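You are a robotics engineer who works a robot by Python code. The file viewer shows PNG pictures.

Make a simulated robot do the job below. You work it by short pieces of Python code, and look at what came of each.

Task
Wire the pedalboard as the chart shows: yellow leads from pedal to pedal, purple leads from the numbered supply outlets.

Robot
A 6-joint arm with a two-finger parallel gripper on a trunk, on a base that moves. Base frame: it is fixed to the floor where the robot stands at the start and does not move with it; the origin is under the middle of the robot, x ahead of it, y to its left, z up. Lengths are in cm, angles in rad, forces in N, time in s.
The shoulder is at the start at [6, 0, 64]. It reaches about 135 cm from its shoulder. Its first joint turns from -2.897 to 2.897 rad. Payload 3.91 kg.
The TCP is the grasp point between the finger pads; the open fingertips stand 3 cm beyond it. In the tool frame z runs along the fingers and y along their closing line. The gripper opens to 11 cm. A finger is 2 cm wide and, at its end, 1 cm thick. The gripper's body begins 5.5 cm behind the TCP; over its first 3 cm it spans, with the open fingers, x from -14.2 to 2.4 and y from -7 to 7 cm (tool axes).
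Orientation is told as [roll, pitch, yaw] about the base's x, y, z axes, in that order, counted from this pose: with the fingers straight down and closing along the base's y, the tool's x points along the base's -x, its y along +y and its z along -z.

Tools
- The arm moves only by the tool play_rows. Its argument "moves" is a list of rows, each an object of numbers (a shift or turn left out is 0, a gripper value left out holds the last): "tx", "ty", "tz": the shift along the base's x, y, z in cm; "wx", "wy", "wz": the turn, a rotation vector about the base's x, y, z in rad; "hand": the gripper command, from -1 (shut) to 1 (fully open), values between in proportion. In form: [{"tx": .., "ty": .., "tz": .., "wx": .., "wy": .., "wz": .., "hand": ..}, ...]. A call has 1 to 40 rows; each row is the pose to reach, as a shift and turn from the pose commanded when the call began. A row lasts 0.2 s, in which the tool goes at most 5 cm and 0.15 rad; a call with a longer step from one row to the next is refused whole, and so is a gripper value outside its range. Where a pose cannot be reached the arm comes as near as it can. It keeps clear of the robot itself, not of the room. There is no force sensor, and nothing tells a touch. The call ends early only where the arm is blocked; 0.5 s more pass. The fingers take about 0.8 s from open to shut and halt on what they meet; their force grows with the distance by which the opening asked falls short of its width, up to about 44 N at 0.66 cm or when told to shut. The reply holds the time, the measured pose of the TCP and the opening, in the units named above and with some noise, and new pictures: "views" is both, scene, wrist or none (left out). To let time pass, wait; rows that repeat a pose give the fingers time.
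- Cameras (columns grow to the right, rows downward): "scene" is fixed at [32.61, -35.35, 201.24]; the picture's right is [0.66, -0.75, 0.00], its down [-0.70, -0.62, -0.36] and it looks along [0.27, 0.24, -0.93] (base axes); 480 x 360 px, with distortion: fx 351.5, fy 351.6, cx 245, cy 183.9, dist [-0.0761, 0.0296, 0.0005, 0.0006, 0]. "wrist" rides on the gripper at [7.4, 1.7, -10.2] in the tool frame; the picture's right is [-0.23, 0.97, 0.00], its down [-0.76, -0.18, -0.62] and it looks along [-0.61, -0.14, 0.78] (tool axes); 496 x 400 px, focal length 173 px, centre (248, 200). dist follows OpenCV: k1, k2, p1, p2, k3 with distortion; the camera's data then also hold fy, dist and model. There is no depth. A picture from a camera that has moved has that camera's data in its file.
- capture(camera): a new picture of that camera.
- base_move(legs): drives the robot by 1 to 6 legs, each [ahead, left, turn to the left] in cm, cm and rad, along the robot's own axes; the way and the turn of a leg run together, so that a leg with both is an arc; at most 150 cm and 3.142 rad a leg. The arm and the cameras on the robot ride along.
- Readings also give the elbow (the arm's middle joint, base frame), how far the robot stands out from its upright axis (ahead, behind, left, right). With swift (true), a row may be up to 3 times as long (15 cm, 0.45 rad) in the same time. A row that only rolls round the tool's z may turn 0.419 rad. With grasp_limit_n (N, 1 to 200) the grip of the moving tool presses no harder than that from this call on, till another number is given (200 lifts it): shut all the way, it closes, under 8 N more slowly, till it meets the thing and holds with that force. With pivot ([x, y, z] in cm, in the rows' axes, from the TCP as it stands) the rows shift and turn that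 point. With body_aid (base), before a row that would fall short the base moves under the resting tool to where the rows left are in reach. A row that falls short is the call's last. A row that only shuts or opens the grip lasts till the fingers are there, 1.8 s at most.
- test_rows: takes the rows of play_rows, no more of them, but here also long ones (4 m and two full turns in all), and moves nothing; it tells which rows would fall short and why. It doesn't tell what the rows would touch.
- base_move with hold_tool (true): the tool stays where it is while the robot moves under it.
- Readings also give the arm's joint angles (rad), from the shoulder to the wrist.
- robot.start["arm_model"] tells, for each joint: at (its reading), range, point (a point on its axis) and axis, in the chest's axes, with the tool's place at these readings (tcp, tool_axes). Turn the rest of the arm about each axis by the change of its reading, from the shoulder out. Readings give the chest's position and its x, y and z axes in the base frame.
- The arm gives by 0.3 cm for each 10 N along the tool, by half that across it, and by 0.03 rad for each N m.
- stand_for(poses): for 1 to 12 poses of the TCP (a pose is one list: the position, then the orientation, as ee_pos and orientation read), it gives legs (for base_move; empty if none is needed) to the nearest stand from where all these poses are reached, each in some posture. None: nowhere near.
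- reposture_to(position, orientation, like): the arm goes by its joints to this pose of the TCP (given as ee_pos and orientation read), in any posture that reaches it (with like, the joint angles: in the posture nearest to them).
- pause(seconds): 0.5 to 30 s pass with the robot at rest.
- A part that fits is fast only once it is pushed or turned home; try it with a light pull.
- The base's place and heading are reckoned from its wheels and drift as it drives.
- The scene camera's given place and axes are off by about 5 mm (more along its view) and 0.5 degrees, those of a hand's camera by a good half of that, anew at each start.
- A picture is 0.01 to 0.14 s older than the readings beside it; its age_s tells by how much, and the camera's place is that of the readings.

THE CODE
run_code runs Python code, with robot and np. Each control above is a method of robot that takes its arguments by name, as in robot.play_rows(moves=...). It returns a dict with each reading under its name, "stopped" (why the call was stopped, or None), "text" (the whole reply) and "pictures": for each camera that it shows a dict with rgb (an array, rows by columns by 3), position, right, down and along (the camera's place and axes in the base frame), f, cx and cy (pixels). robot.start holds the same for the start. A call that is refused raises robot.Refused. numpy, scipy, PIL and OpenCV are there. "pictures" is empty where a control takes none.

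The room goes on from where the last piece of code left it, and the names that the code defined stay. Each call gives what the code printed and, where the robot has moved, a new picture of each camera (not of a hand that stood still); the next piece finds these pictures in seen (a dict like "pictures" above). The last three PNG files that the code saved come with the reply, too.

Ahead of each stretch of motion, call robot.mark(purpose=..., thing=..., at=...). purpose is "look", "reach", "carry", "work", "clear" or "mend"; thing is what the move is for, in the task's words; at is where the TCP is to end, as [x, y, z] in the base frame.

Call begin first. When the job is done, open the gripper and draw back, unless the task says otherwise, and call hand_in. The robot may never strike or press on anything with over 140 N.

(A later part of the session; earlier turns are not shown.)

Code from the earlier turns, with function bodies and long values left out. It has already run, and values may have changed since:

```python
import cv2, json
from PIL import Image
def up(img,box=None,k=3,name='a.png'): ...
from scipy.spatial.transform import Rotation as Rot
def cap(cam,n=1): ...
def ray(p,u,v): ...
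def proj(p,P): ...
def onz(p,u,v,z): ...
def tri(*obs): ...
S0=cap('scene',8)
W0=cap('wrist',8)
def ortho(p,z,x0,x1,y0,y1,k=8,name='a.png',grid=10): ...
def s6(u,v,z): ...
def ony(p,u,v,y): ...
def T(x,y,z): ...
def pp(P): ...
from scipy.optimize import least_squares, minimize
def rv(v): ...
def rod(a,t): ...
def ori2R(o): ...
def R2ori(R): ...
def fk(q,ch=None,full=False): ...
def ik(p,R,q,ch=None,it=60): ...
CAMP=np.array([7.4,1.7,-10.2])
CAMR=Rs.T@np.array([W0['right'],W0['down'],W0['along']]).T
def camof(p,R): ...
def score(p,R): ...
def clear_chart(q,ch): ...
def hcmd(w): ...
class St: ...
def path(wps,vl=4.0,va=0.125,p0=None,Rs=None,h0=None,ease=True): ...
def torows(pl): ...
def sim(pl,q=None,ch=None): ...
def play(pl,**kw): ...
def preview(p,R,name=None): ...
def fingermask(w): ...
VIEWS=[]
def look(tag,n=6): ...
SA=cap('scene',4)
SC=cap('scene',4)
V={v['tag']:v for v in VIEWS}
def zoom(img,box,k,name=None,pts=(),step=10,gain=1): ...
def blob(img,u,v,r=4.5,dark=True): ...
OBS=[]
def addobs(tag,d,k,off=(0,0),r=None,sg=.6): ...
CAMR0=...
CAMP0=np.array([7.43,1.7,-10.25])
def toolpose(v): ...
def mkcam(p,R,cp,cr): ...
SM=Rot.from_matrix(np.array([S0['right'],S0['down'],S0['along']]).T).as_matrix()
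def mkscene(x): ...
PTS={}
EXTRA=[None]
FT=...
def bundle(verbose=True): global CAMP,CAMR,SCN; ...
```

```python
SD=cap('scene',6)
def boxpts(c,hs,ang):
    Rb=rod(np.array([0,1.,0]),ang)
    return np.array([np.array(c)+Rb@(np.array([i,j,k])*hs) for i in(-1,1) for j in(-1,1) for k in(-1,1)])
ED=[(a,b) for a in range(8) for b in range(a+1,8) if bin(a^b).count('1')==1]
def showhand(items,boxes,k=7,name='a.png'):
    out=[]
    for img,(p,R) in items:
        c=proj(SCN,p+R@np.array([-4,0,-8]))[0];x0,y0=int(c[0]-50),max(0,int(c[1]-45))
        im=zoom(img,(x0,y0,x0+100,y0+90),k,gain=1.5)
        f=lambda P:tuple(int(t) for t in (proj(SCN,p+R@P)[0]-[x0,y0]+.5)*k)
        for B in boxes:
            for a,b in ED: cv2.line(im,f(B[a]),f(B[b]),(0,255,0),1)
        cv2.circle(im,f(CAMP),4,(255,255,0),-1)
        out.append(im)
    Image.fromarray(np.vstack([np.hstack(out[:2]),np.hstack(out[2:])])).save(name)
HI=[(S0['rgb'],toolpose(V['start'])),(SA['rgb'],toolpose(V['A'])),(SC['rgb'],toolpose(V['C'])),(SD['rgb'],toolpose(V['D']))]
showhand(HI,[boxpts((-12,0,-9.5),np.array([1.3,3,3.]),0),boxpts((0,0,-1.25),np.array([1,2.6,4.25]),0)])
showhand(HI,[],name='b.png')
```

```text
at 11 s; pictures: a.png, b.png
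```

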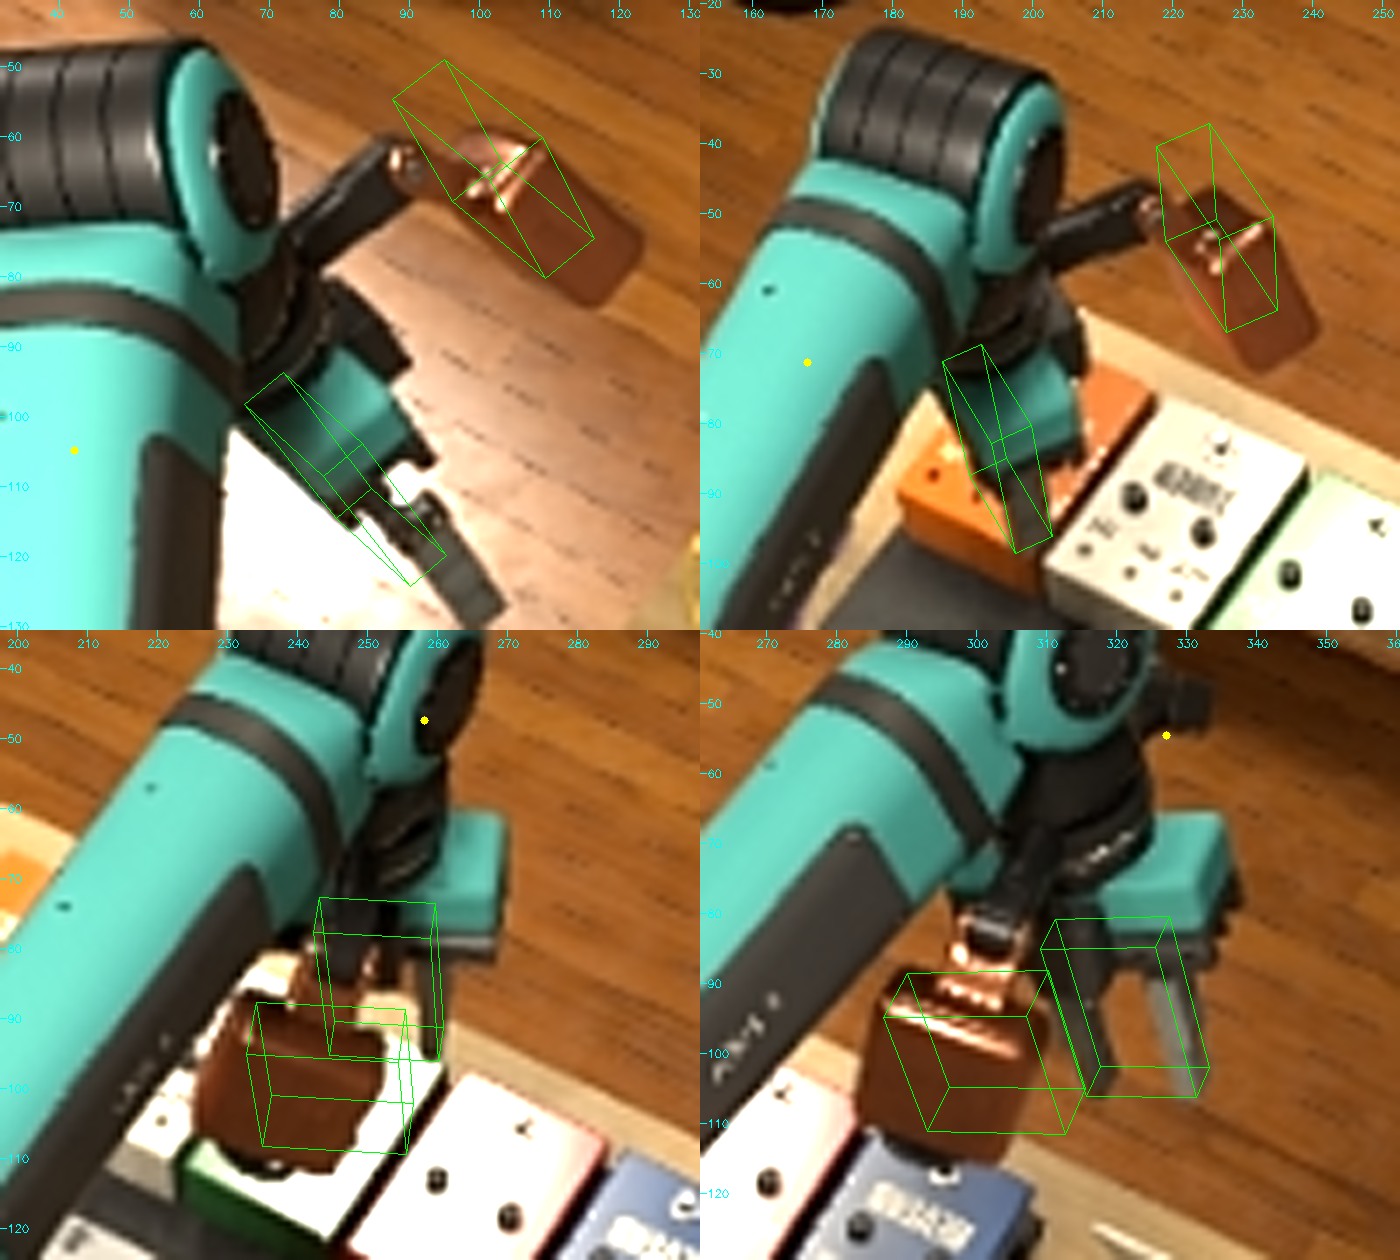

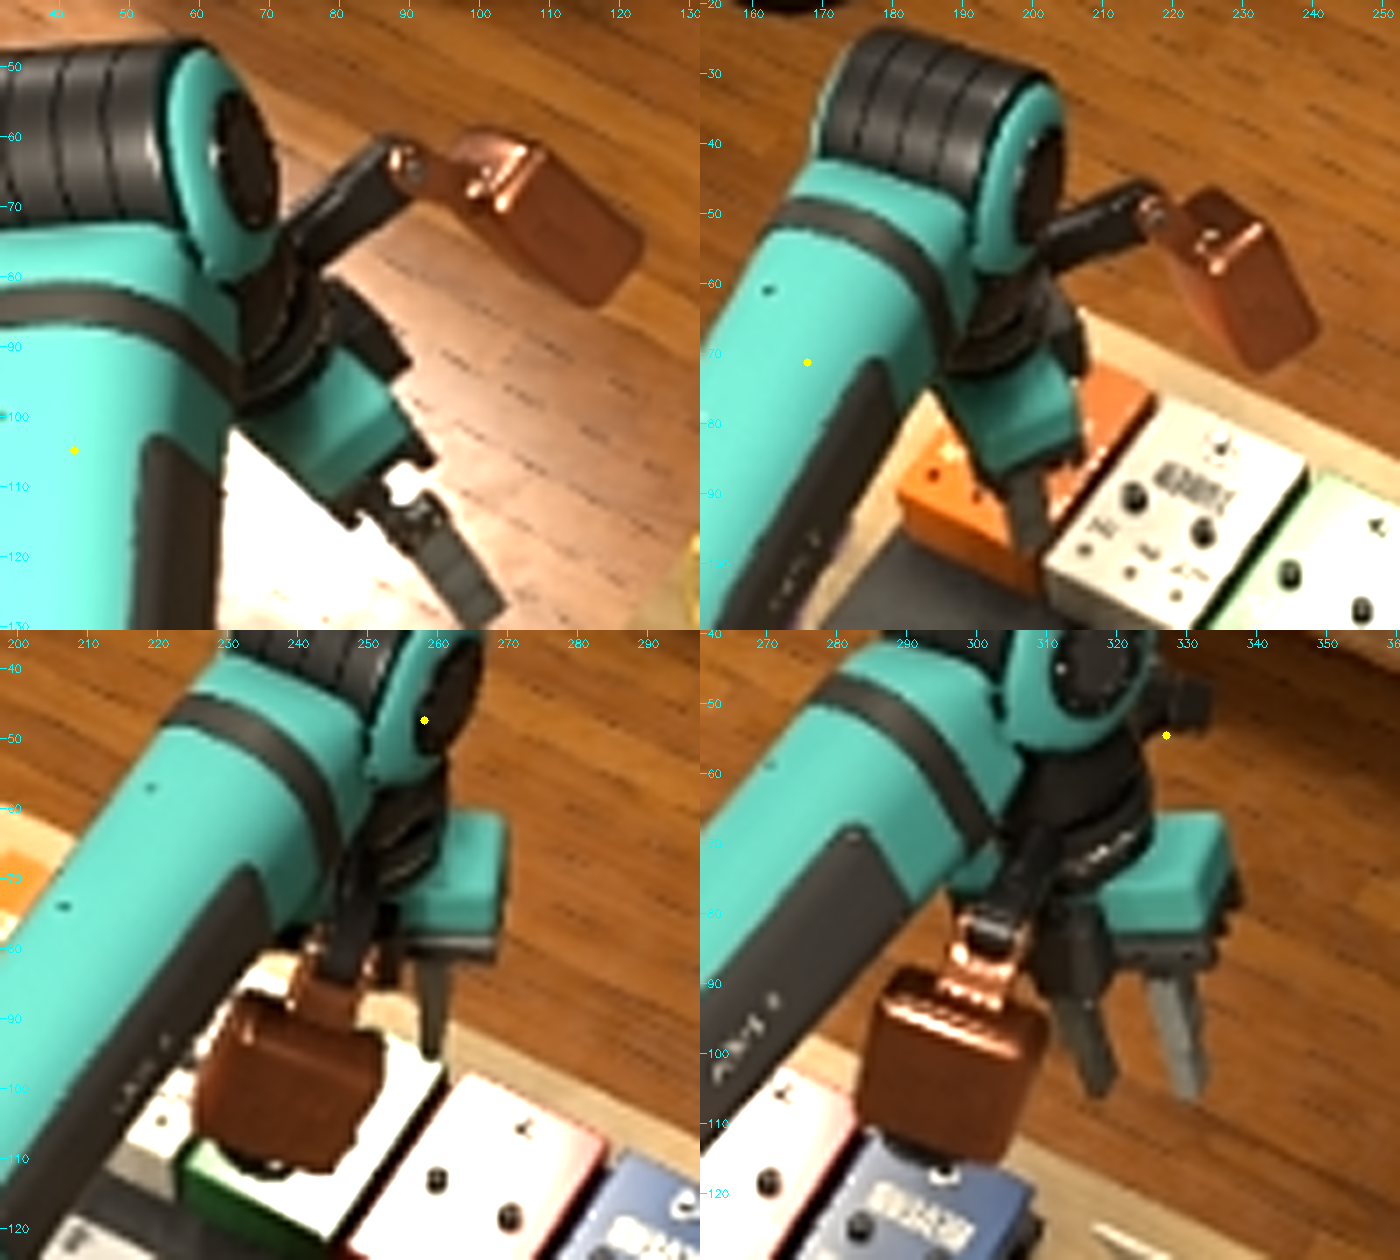

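```python
OL=[[(450,140),(480,125),(515,130),(545,148),(643,235),(640,265),(600,308),(580,305),(470,215)],
[(1185,205),(1215,188),(1235,195),(1262,222),(1320,320),(1312,342),(1265,373),(1245,360),(1195,280)],
[(232,995),(262,992),(375,1025),(385,1060),(360,1140),(330,1172),(205,1135),(195,1100),(215,1030)],
[(880,980),(900,968),(1035,1000),(1047,1025),(1020,1130),(995,1163),(865,1128),(858,1100),(870,1010)]]
ols=[]
for i,(img,(p,R)) in enumerate(HI):
    c=proj(SCN,p+R@np.array([-4,0,-8]))[0];x0,y0=int(c[0]-50),max(0,int(c[1]-45))
    ols.append((np.array(OL[i])-[700*(i%2),630*(i//2)])/7-.5+[x0,y0])
dirs=np.array([[np.cos(a),np.sin(a)] for a in np.linspace(0,6.283,24,endpoint=False)])
def f(x):
    B=boxpts((x[0],0,x[1]),x[2:5],x[5]);r=[]
    for (img,(p,R)),o in zip(HI,ols):
        uv=proj(SCN,p+B@R.T);r.append((uv@dirs.T).max(0)+.5*3.9-(o@dirs.T).max(0))
    return np.concatenate(r)
best=min((least_squares(f,[-13,-8,1,2.5,2,a]) for a in(-.6,-.3,0,.3,.6)),key=lambda r:r.cost);x=best.x;print(x,np.sqrt(2*best.cost/96))
HB=boxpts((x[0],0,x[1]),x[2:5],x[5]);print(HB,'+0.5 radius')
for th in (35,38,40,42,45,50,55):
    t=np.radians(th);a=np.array([-np.sin(t),0,np.cos(t)]);n=np.array([-np.cos(t),0,-np.sin(t)]);d=HB-[1,0,3]
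    print(th,'housing lowest over C1',(-(d@a)).min().round(2)-.5,'horiz',((d@n).min()-1.05).round(1),((d@n).max()-.05).round(1),' camera over table',((CAMP-[1,0,3])@n).round(2))
showhand(HI,[boxpts((x[0],0,x[1]),x[2:5]+.5,x[5])])
zoom(SD['rgb'],(300,35,350,85),16,'b.png',gain=2.2);
```

```text
[-12.3   -8.07   1.03   2.53   2.37  -0.24] 4.705113381765248
[[-12.74  -2.53 -10.61]
 [-13.87  -2.53  -6.02]
 [-12.74   2.53 -10.61]
 [-13.87   2.53  -6.02]
 [-10.73  -2.53 -10.12]
 [-11.86  -2.53  -5.53]
 [-10.73   2.53 -10.12]
 [-11.86   2.53  -5.53]] +0.5 radius
35 housing lowest over C1 -1.64 horiz 14.4 19.0  camera over table 2.58
38 housing lowest over C1 -2.55 horiz 14.3 19.2  camera over table 3.32
40 housing lowest over C1 -3.15 horiz 14.3 19.2  camera over table 3.81
42 housing lowest over C1 -3.75 horiz 14.2 19.3  camera over table 4.3
45 housing lowest over C1 -4.63 horiz 14.1 19.3  camera over table 5.02
50 housing lowest over C1 -6.09 horiz 13.7 19.2  camera over table 6.19
55 housing lowest over C1 -7.51 horiz 13.3 19.0  camera over table 7.32
at 11 s; pictures: a.png, b.png
```

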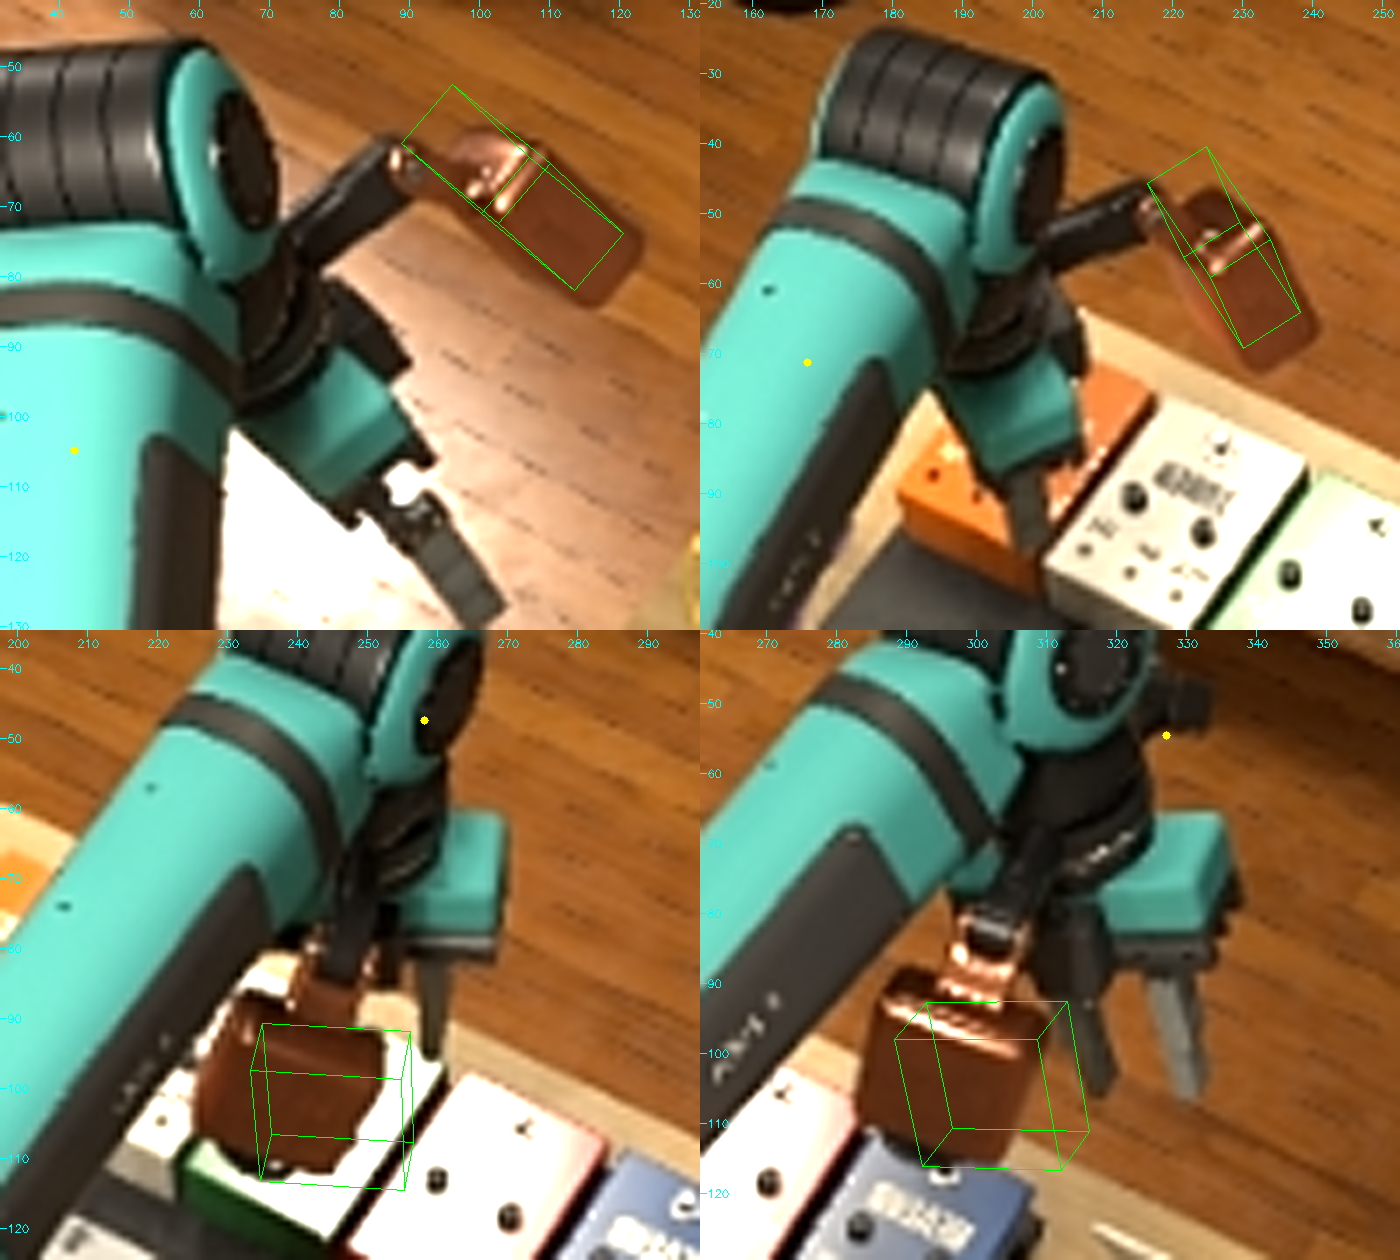

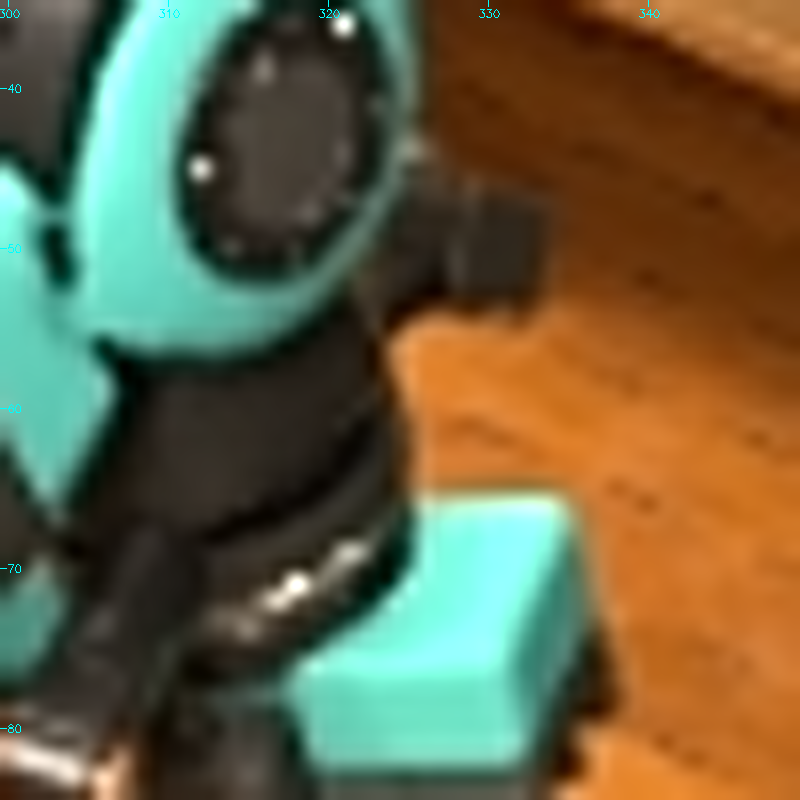

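```python
def hb(x,e=0): return boxpts((x[0],0,x[1]),x[2:5]+e,x[5])@rod(np.array([0,0,1.]),x[6]).T
def f(x):
    B=hb(x);r=[]
    for (img,(p,R)),o in zip(HI,ols):
        uv=proj(SCN,p+B@R.T);r.append((uv@dirs.T).max(0)+.5*3.9-(o@dirs.T).max(0))
    return np.concatenate(r)
best=min((least_squares(f,[-13,-8,1,2.5,2,a,.2]) for a in(-.6,-.3,0,.3,.6)),key=lambda r:r.cost);x=best.x;print(x,np.sqrt(2*best.cost/96))
HB=hb(x);print(HB,'+0.5 radius')
for th in (35,38,40,42,45,50,55):
    t=np.radians(th);a=np.array([-np.sin(t),0,np.cos(t)]);n=np.array([-np.cos(t),0,-np.sin(t)]);d=HB-[1,0,3]
    print(th,'housing lowest over C1',(-(d@a)).min().round(2)-.5,'horiz',((d@n).min()-1.05).round(1),((d@n).max()-.05).round(1),' camera over table',((CAMP-[1,0,3])@n).round(2))
showhand(HI,[hb(x,.5)])
```

```text
[-12.13  -8.65   0.86   2.63   2.39  -0.46   0.18] 1.2286712743070543
[[-11.18  -4.71 -11.18]
 [-13.26  -5.09  -6.89]
 [-12.12   0.47 -11.18]
 [-14.2    0.09  -6.89]
 [ -9.66  -4.43 -10.41]
 [-11.74  -4.81  -6.13]
 [-10.6    0.74 -10.41]
 [-12.68   0.36  -6.13]] +0.5 radius
35 housing lowest over C1 -1.12 horiz 14.6 18.8  camera over table 2.58
38 housing lowest over C1 -2.0700000000000003 horiz 14.6 19.0  camera over table 3.32
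40 housing lowest over C1 -2.7 horiz 14.6 19.1  camera over table 3.81
42 housing lowest over C1 -3.32 horiz 14.5 19.2  camera over table 4.3
45 housing lowest over C1 -4.26 horiz 14.4 19.3  camera over table 5.02
50 housing lowest over C1 -5.79 horiz 14.1 19.2  camera over table 6.19
55 housing lowest over C1 -7.28 horiz 13.7 19.1  camera over table 7.32
at 11 s; pictures: a.png
```

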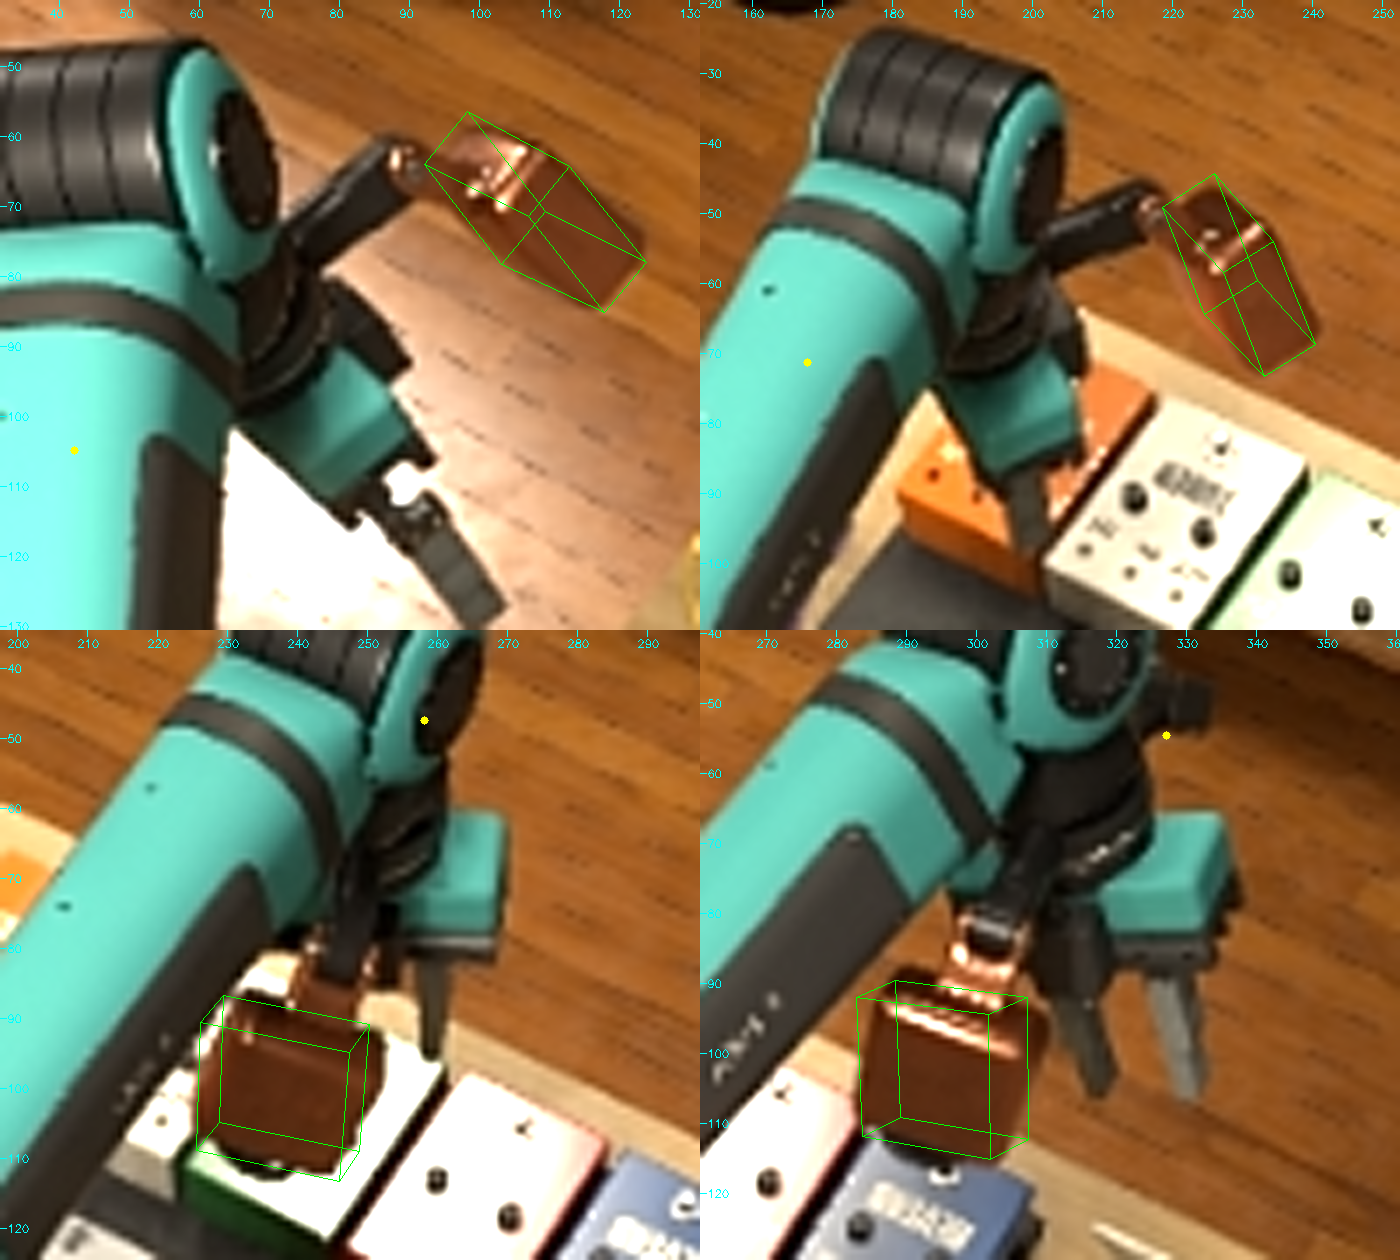

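```python
def vw(tag): 
    c=dict(V[tag]['cam']);c['rgb']=V[tag]['rgb'];return c
Sx=dict(SCN);Sx['rgb']=SD['rgb']
a=ortho(vw('start'),85.2,40,80,5,50,16,None,5);b=ortho(vw('S'),85.2,40,80,5,50,16,None,5)
Image.fromarray(np.hstack([a,b])).save('a.png')
a=ortho(vw('A'),85.2,50,92,-72,2,18,None,5);b=ortho(vw('S'),85.2,50,92,-72,2,18,None,5)
Image.fromarray(np.vstack([a,b])).save('b.png')
a=zoom(W0['rgb'],(10,185,140,275),7);b=zoom(V['A']['rgb'],(0,155,130,290),5);c=zoom(V['C']['rgb'],(395,180,470,235),8);d=zoom(W0['rgb'],(180,95,300,220),6)
o=np.zeros((1430,1600,3),np.uint8);o[:630,:910]=a;o[:675,930:1580]=b;o[700:1140,:600]=c;o[680:1430,700:1420]=d;Image.fromarray(o).save('c.png')
```

```text
at 11 s; pictures: a.png, b.png, c.png
```

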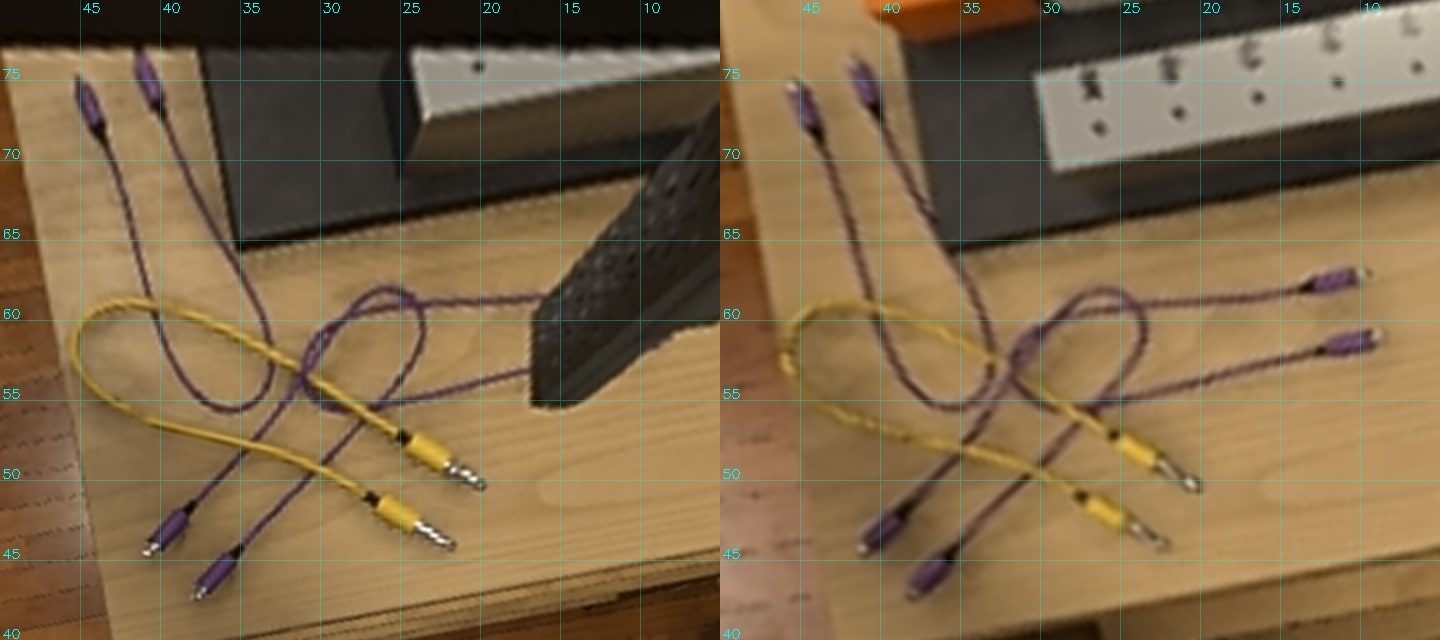

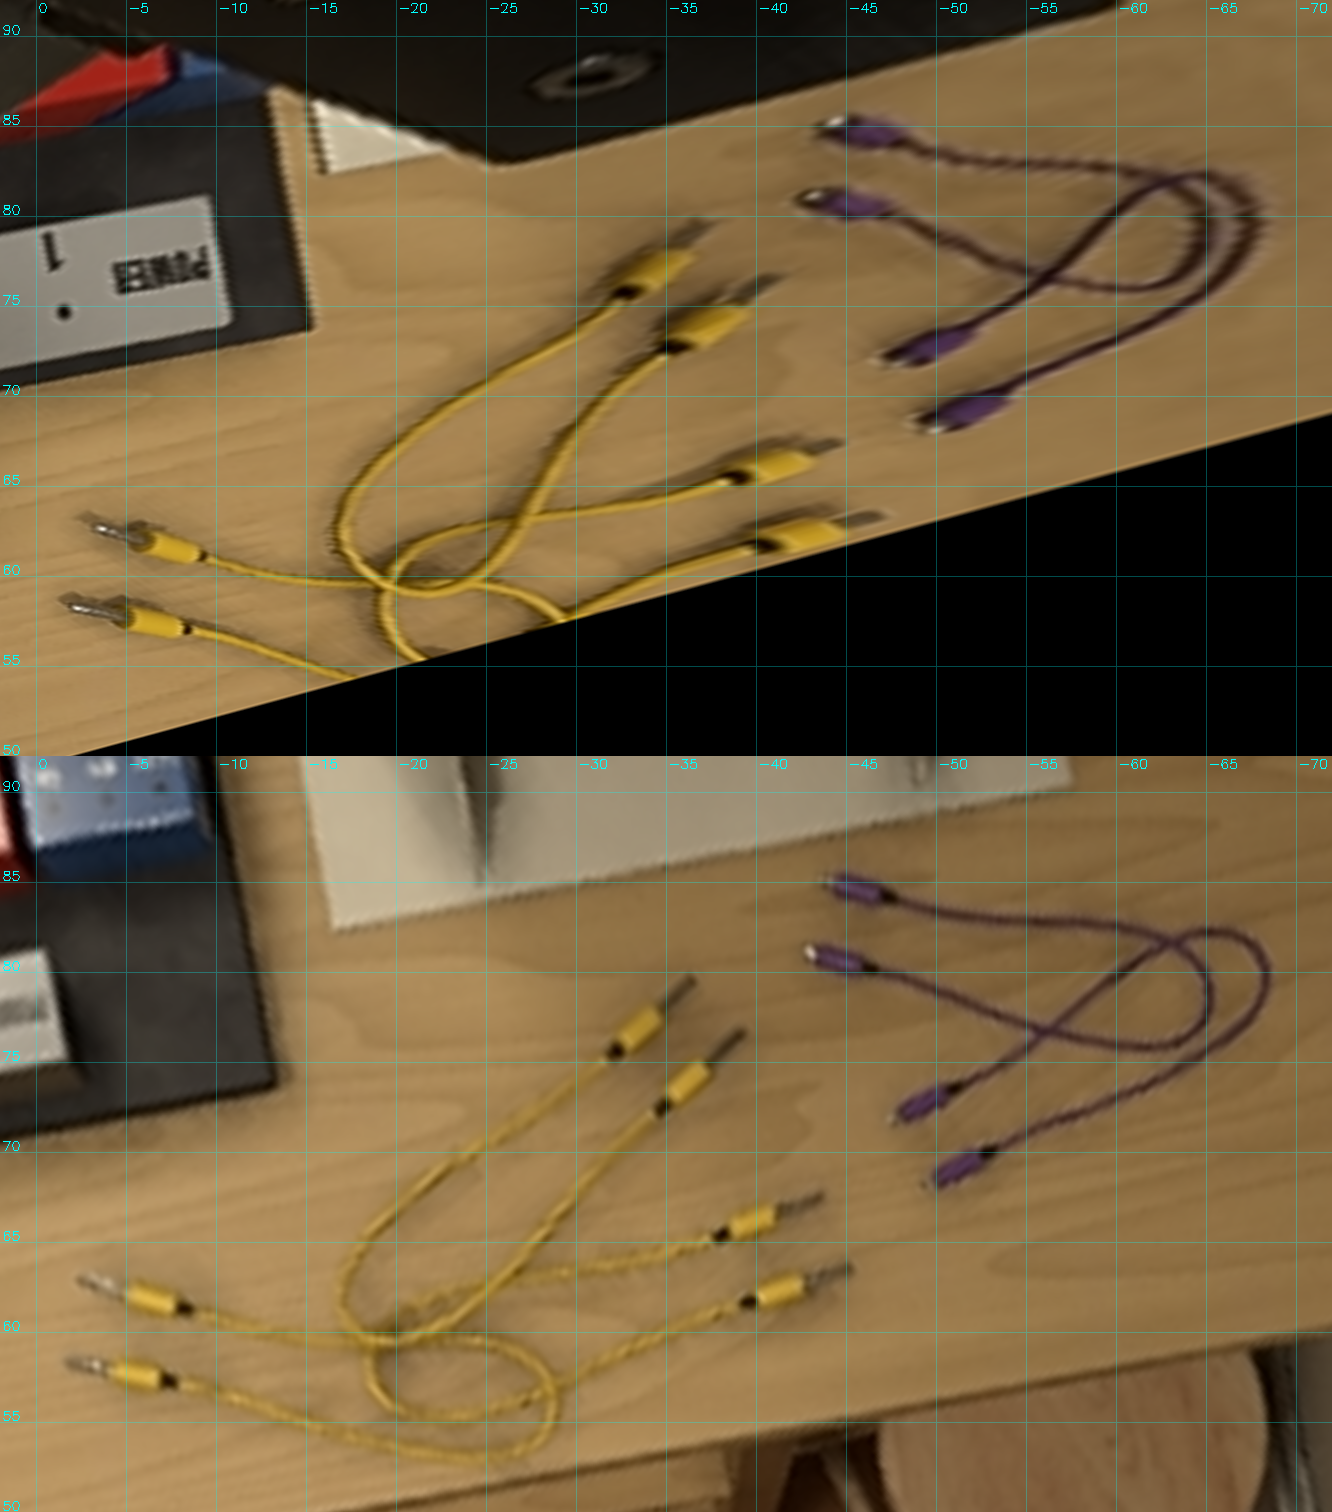

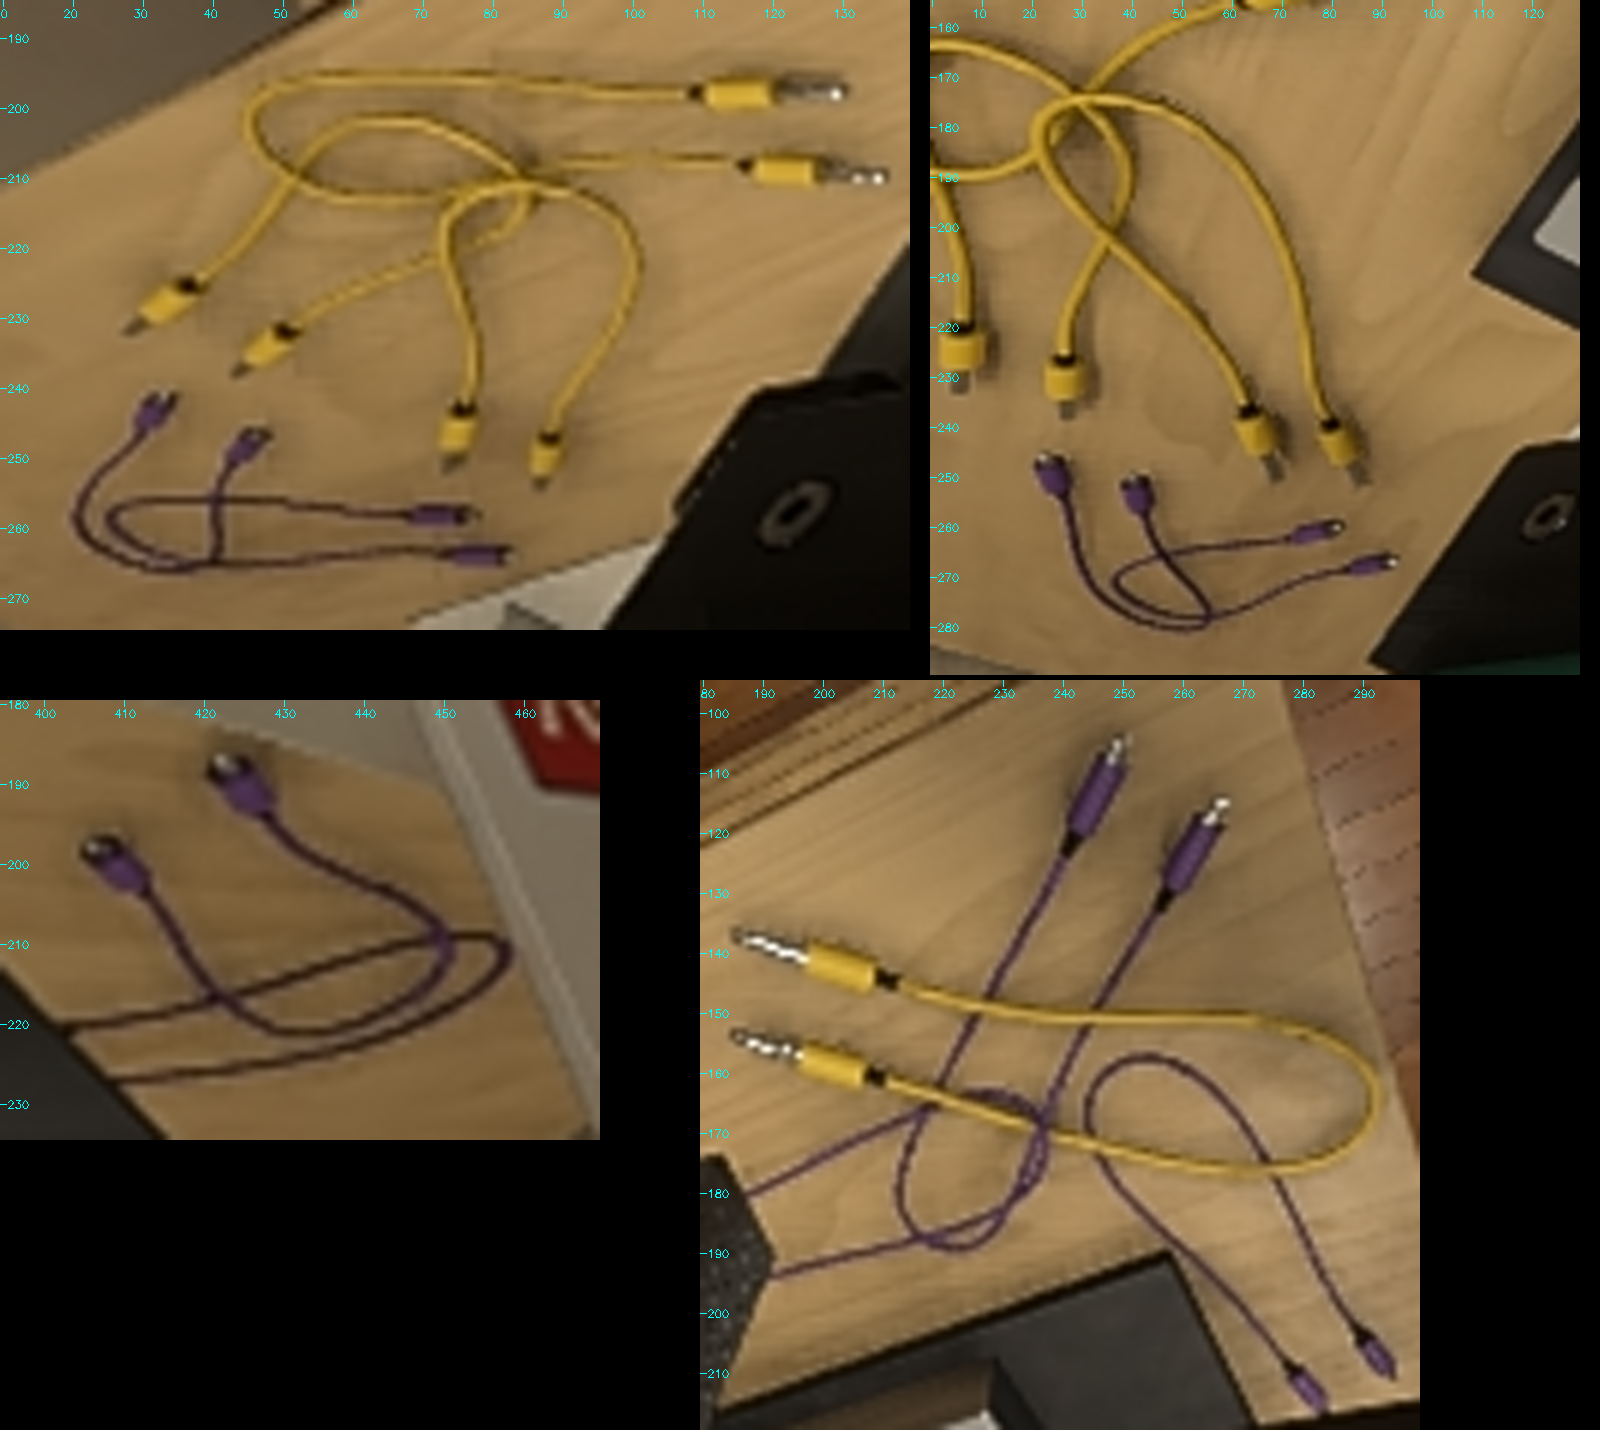

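```python
from scipy.ndimage import map_coordinates, gaussian_filter
from scipy.spatial import ConvexHull
DIM={'y':dict(L=2.6,r=.68,pl=2.8,pr=.32,bl=1.0,br=.4),'p':dict(L=2.6,r=.62,pl=.95,pr=.275,bl=1.0,br=.38)}
def perp(a):
    u=np.cross(a,[0.13,0.21,1]) if abs(a[2])<.9 else np.cross(a,[1,0,0]);u=u/np.linalg.norm(u);return u,np.cross(a,u)
def ring(c,a,r,n=40):
    u,v=perp(a);t=np.linspace(0,2*np.pi,n,endpoint=False);return c+r*(np.outer(np.cos(t),u)+np.outer(np.sin(t),v))
def hull2(cam,c0,c1,r0,r1):
    a=(c1-c0)/np.linalg.norm(c1-c0);uv=proj(cam,np.vstack([ring(c0,a,r0),ring(c1,a,r1)]));return uv[ConvexHull(uv).vertices]
def sdist(H,P):
    e=np.roll(H,-1,0)-H;n=np.stack([e[:,1],-e[:,0]],1);n/=np.linalg.norm(n,axis=1)[:,None]+1e-12
    return (P@n.T-(H*n).sum(1)).max(1)
def samp(H,step=.7):
    e=np.roll(H,-1,0)-H;l=np.linalg.norm(e,axis=1);S=np.r_[0,np.cumsum(l)];t=np.arange(0,S[-1],step);i=np.searchsorted(S,t,'right')-1
    n=np.stack([e[:,1],-e[:,0]],1)/l[:,None];return H[i]+e[i]*((t-S[i])/l[i])[:,None],n[i]
def feat(img,kind):
    g=np.asarray(img,np.float32);R_,G_,B_=g[...,0],g[...,1],g[...,2]
    if kind=='y': return np.minimum(G_,R_*.85)-1.35*B_
    return B_*.6+np.minimum(R_,B_)*.4-G_*.85
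def edges(img,kind,H,w=2.5,keep=None):
    """sub-pixel colour edges along the normals of outline H"""
    P,N=samp(H);g=np.asarray(img,np.float32);Fe=feat(g,kind);o=np.arange(-w-1.5,w+1.51,.125)
    X=P[:,None,:]+N[:,None,:]*o[None,:,None]
    ok=(X[...,0].min(1)>0)&(X[...,1].min(1)>0)&(X[...,0].max(1)<g.shape[1]-1)&(X[...,1].max(1)<g.shape[0]-1)
    x0,y0=np.maximum(np.floor(X.reshape(-1,2).min(0)).astype(int)-4,0);x1,y1=np.ceil(X.reshape(-1,2).max(0)).astype(int)+5
    if not ok.any(): return np.zeros((0,2)),np.zeros(0)
    co=[X[...,1]-y0,X[...,0]-x0]
    C=np.stack([map_coordinates(g[y0:y1,x0:x1,k],co,order=3,mode='nearest') for k in range(3)],-1);f_=map_coordinates(Fe[y0:y1,x0:x1],co,order=3,mode='nearest')
    k=4;D=np.linalg.norm(C[:,2*k:]-C[:,:-2*k],axis=2);Df=f_[:,:-2*k]-f_[:,2*k:];oo=o[k:-k]
    sc=np.clip(Df,0,None)*.7+D*.5*(Df>0);sc[:,np.abs(oo)>w]=0
    j=sc.argmax(1);ii=np.arange(len(P));st=sc[ii,j]
    inner=f_[ii,np.clip(j+k-10,0,None)]
    good=ok&(st>8)&(np.abs(oo[j])<w-.1)&(inner>(20 if kind=='y' else 3))
    E=P+N*oo[j][:,None]
    if keep is not None: good&=keep(E)
    return E[good],np.clip(st[good]/30,0.3,1)
def plugH(cam,F,a,d): return hull2(cam,F-a*d['L'],F,d['r'],d['r'])
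def drawplug(im,cam,F,a,d,box,k,E=None):
    f=lambda uv:np.round(((uv-box[:2]+.5)*k-.5)*8).astype(np.int32)
    for H,c in ((plugH(cam,F,a,d),(0,255,0)),(hull2(cam,F,F+a*d['pl'],d['pr'],d['pr']),(0,255,255)),(hull2(cam,F-a*(d['L']+d['bl']),F-a*d['L'],d['br']*.75,d['br']*1.1),(255,80,80))):
        cv2.polylines(im,[f(H)],True,c,1,cv2.LINE_AA,3)
    if E is not None:
        for e in f(E): cv2.circle(im,tuple(int(t) for t in e),8,(255,255,255),-1,cv2.LINE_AA,3)
def crop_plug(cam,F,a,d,E=None,half=None,size=380,gain=1.2,draw=True):
    c=proj(cam,F-a*.5)[0];half=half or int(max(10,np.abs(proj(cam,np.vstack([ring(F+a*d['pl'],a,1),ring(F-a*3.8,a,1)]))-c).max()+2))
    h,w=cam['rgb'].shape[:2];half=min(half,150);x0=int(np.clip(c[0]-half,0,w-2*half));y0=int(np.clip(c[1]-half,0,h-2*half));k=size/(2*half)
    im=zoom(cam['rgb'],(x0,y0,x0+2*half,y0+2*half),k,step=10 if half<45 else 20,gain=gain)
    if draw: drawplug(im,cam,F,a,d,np.array([x0,y0]),k,E)
    return cv2.resize(im,(size,size))
def hv(h,e=0): return np.array([np.cos(h)*np.cos(e),np.sin(h)*np.cos(e),np.sin(e)])
def fitplug(cams,kind,F,h,zs=.03,es=.01,free=False,w=(3,2,1.5),z0=None):
    d=dict(DIM[kind]);z0=F[2] if z0 is None else z0;x=np.r_[F,h,0,d['L'],d['r']]
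    def un(x): dd=dict(d);dd.update(L=x[5],r=x[6]);return x[:3],hv(x[3],x[4]),dd
    for ww in w:
        Es=[edges(c['rgb'],kind,plugH(c,*un(x)),ww if 'dist' not in c else min(ww,1.5)) for c in cams]
        def f(x):
            r=[sdist(plugH(c,*un(x)),E)*wt/(.3 if 'dist' not in c else .6) for c,(E,wt) in zip(cams,Es) if len(E)]
            return np.concatenate(r+[np.array([(x[2]-z0)/zs,x[4]/es,(x[5]-d['L'])/(1 if free else .002),(x[6]-d['r'])/(1 if free else .002)])])
        sol=least_squares(f,x,loss='soft_l1',f_scale=1);x=sol.x
    return un(x)+(Es,x)
def sheet(ims,n=4,name='a.png'):
    while len(ims)%n: ims=ims+[np.zeros_like(ims[0])]
    Image.fromarray(np.vstack([np.hstack(ims[i:i+n]) for i in range(0,len(ims),n)])).save(name)
ims=[]
for kind,F,h,tags in [('y',(62.2,-5.2,85.3),1.33,['A','start','S']),('y',(58,-4.4,85.3),1.38,['A','start','S']),('y',(47.4,24.1,85.3),-2.1,['start','C','S']),('p',(62.6,10.3,85.3),-1.4,['A','S']),('p',(58.8,9.4,85.3),-1.4,['A','S']),('p',(76,41.2,85.3),.35,['A','start','S'])]:
    cams=[vw(t) for t in tags];F,a,d,Es,x=fitplug(cams,kind,np.array(F),h,zs=1,es=.05,free=True);print(kind,F,np.degrees(x[3:5]),d['L'].round(3),d['r'].round(3))
    ims+=[crop_plug(c,F,a,d,E[0]) for c,E in list(zip(cams,Es))[:2]]
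sheet(ims)
```

```text
y [62.01 -5.37 85.54] [77.02 -1.35] 2.602 0.569
y [57.82 -4.52 85.4 ] [79.62 -0.28] 2.725 0.614
y [47.3  24.2  85.23] [-123.07   -1.07] 2.566 0.524
p [62.73 10.17 85.4 ] [-77.27  -0.38] 2.507 0.586
p [58.8   9.19 85.33] [-78.03  -2.65] 2.576 0.582
p [75.69 41.12 85.63] [21.78  4.46] 2.322 0.583
at 11 s; pictures: a.png
```

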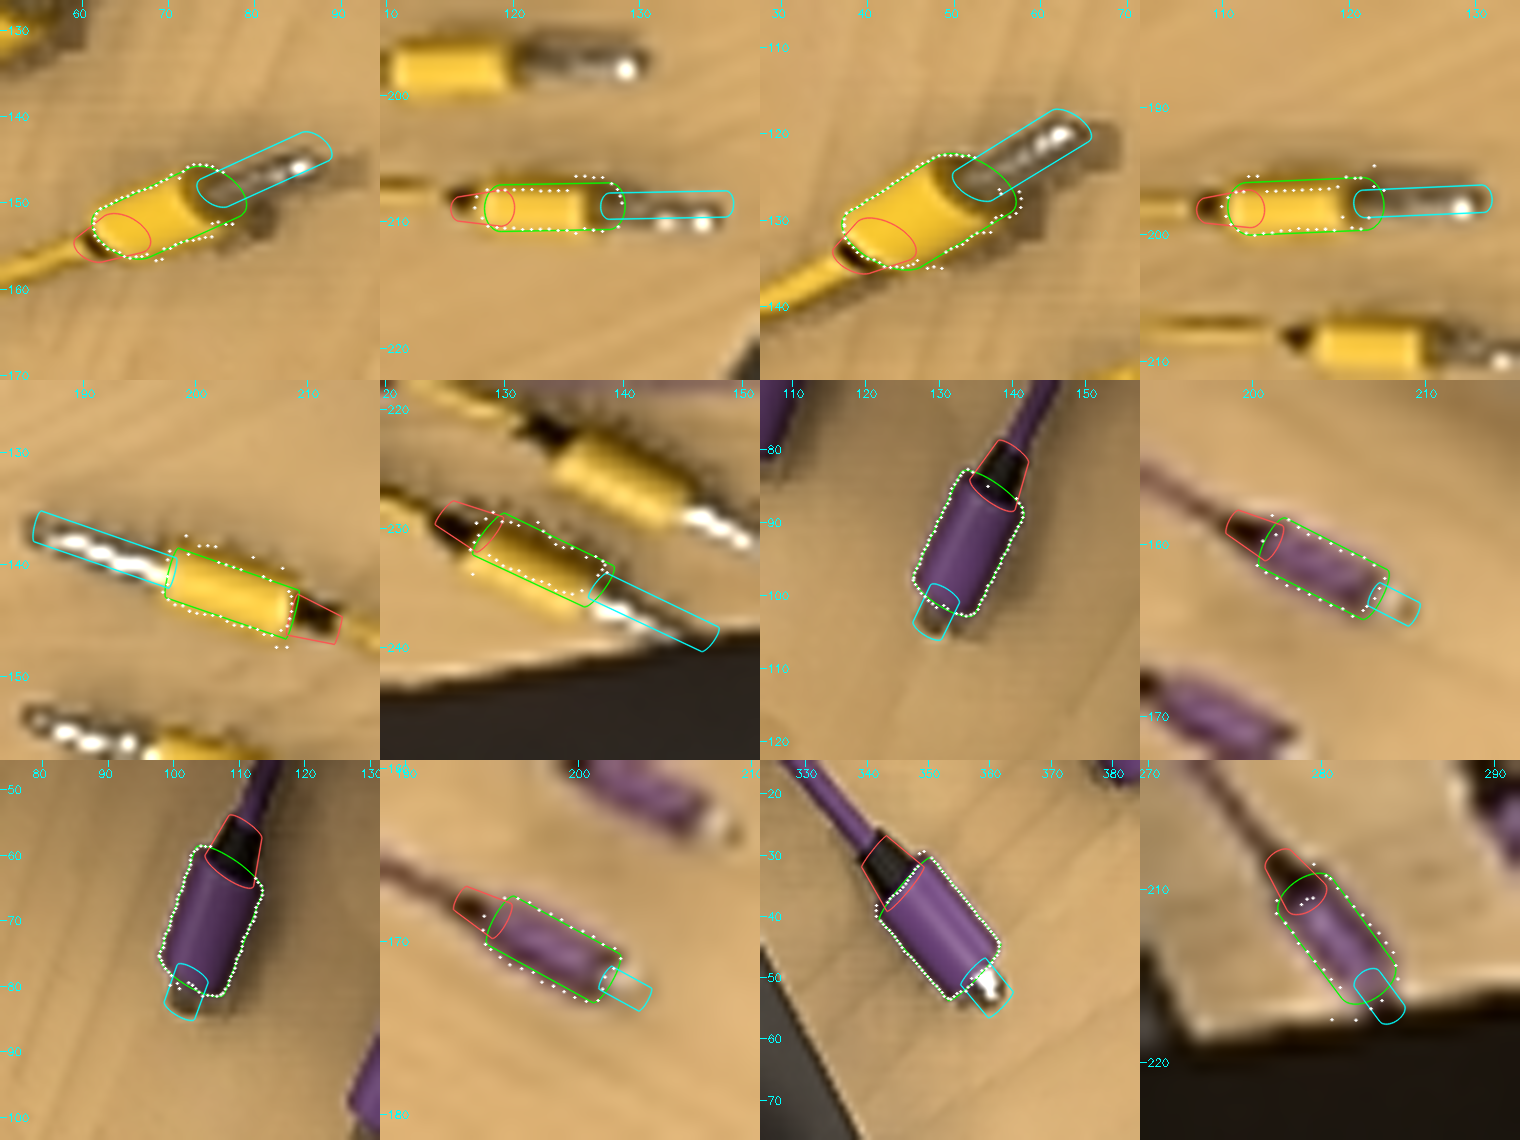

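```python
ZT=84.82;ZS=float(np.mean([PTS[n][2] for n in PTS if n[0]=='S' or n[:2] in('Ph','Tu','De','Fu','Re')]))
SOCK=[p+k for p in('Ph','Tu','De','Fu','Re') for k in 'I9O']+['S%d'%k for k in range(1,6)]
d=PTS['PhI']-PTS['ReO'];BH=np.arctan2(-d[0],d[1]);BX=hv(BH);BY=hv(BH+np.pi/2);BO=np.r_[PTS['De9'][:2],ZS];BR=np.array([BX,BY,[0,0,1]]).T
print(ZS,np.degrees(BH));print({n:((PTS[n]-BO)@BR).round(2).tolist() for n in PTS})
KK=16;EXT=(-16,14,-27,27)
def rect(cam,z=0):
    xs=EXT[1]-(np.arange((EXT[1]-EXT[0])*KK))/KK;ys=EXT[3]-(np.arange((EXT[3]-EXT[2])*KK))/KK
    X,Y=np.meshgrid(xs,ys,indexing='ij');P=BO+X.reshape(-1,1)*BX+Y.reshape(-1,1)*BY+[0,0,z]
    uv=proj(cam,P).astype(np.float32);uv[((P-cam['position'])@cam['along'])<.5]=-100
    uv=uv.reshape(*X.shape,2)
    return cv2.remap(np.asarray(cam['rgb'],np.float32),uv[...,0],uv[...,1],cv2.INTER_CUBIC),uv
def gridim(im):
    im=im.clip(0,255).astype(np.uint8).copy()
    for x in range(-15,15,5): r=(EXT[1]-x)*KK;cv2.line(im,(0,r),(12,r),(0,255,255));cv2.putText(im,str(x),(14,r+4),0,.4,(0,255,255))
    for y in range(-25,26,5): c=(EXT[3]-y)*KK;cv2.line(im,(c,0),(c,12),(0,255,255));cv2.putText(im,str(y),(c-6,24),0,.4,(0,255,255))
    return im
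Image.fromarray(np.vstack([gridim(rect(vw(t))[0]) for t in 'CAD'])).save('a.png')
```

```text
91.31856772485312 10.904381287766787
{'De9': [0.0, 0.0, 0.0], 'DeI': [-0.0, 2.9, 0.0], 'DeO': [0.01, -2.9, 0.0], 'Fu9': [-0.01, -9.78, -0.02], 'FuI': [-0.01, -6.88, -0.02], 'FuO': [-0.01, -12.68, -0.02], 'Ph9': [-0.01, 19.56, 0.02], 'PhI': [-0.01, 22.47, 0.02], 'PhO': [-0.0, 16.66, 0.02], 'Re9': [-0.01, -19.58, -0.05], 'ReI': [-0.02, -16.68, -0.05], 'ReO': [-0.01, -22.48, -0.05], 'S1': [-11.05, -7.47, 0.02], 'S2': [-11.05, -2.68, 0.02], 'S3': [-11.05, 2.1, 0.02], 'S4': [-11.05, 6.89, 0.02], 'S5': [-11.05, 11.67, 0.02], 'Tu9': [-0.0, 9.78, 0.02], 'TuI': [-0.0, 12.67, 0.02], 'TuO': [0.0, 6.89, 0.02], 'bNL': [-14.72, 24.94, -4.99], 'bNR': [-14.47, -24.82, -4.85], 'cL': [12.95, -29.52, -5.88], 'cT': [-1.85, -71.61, 19.84], 'cb': [-6.02, -29.65, -6.45], 'tFL': [17.98, 36.88, -6.78], 'tNL': [-37.64, 36.99, -6.78]}
at 11 s; pictures: a.png
```

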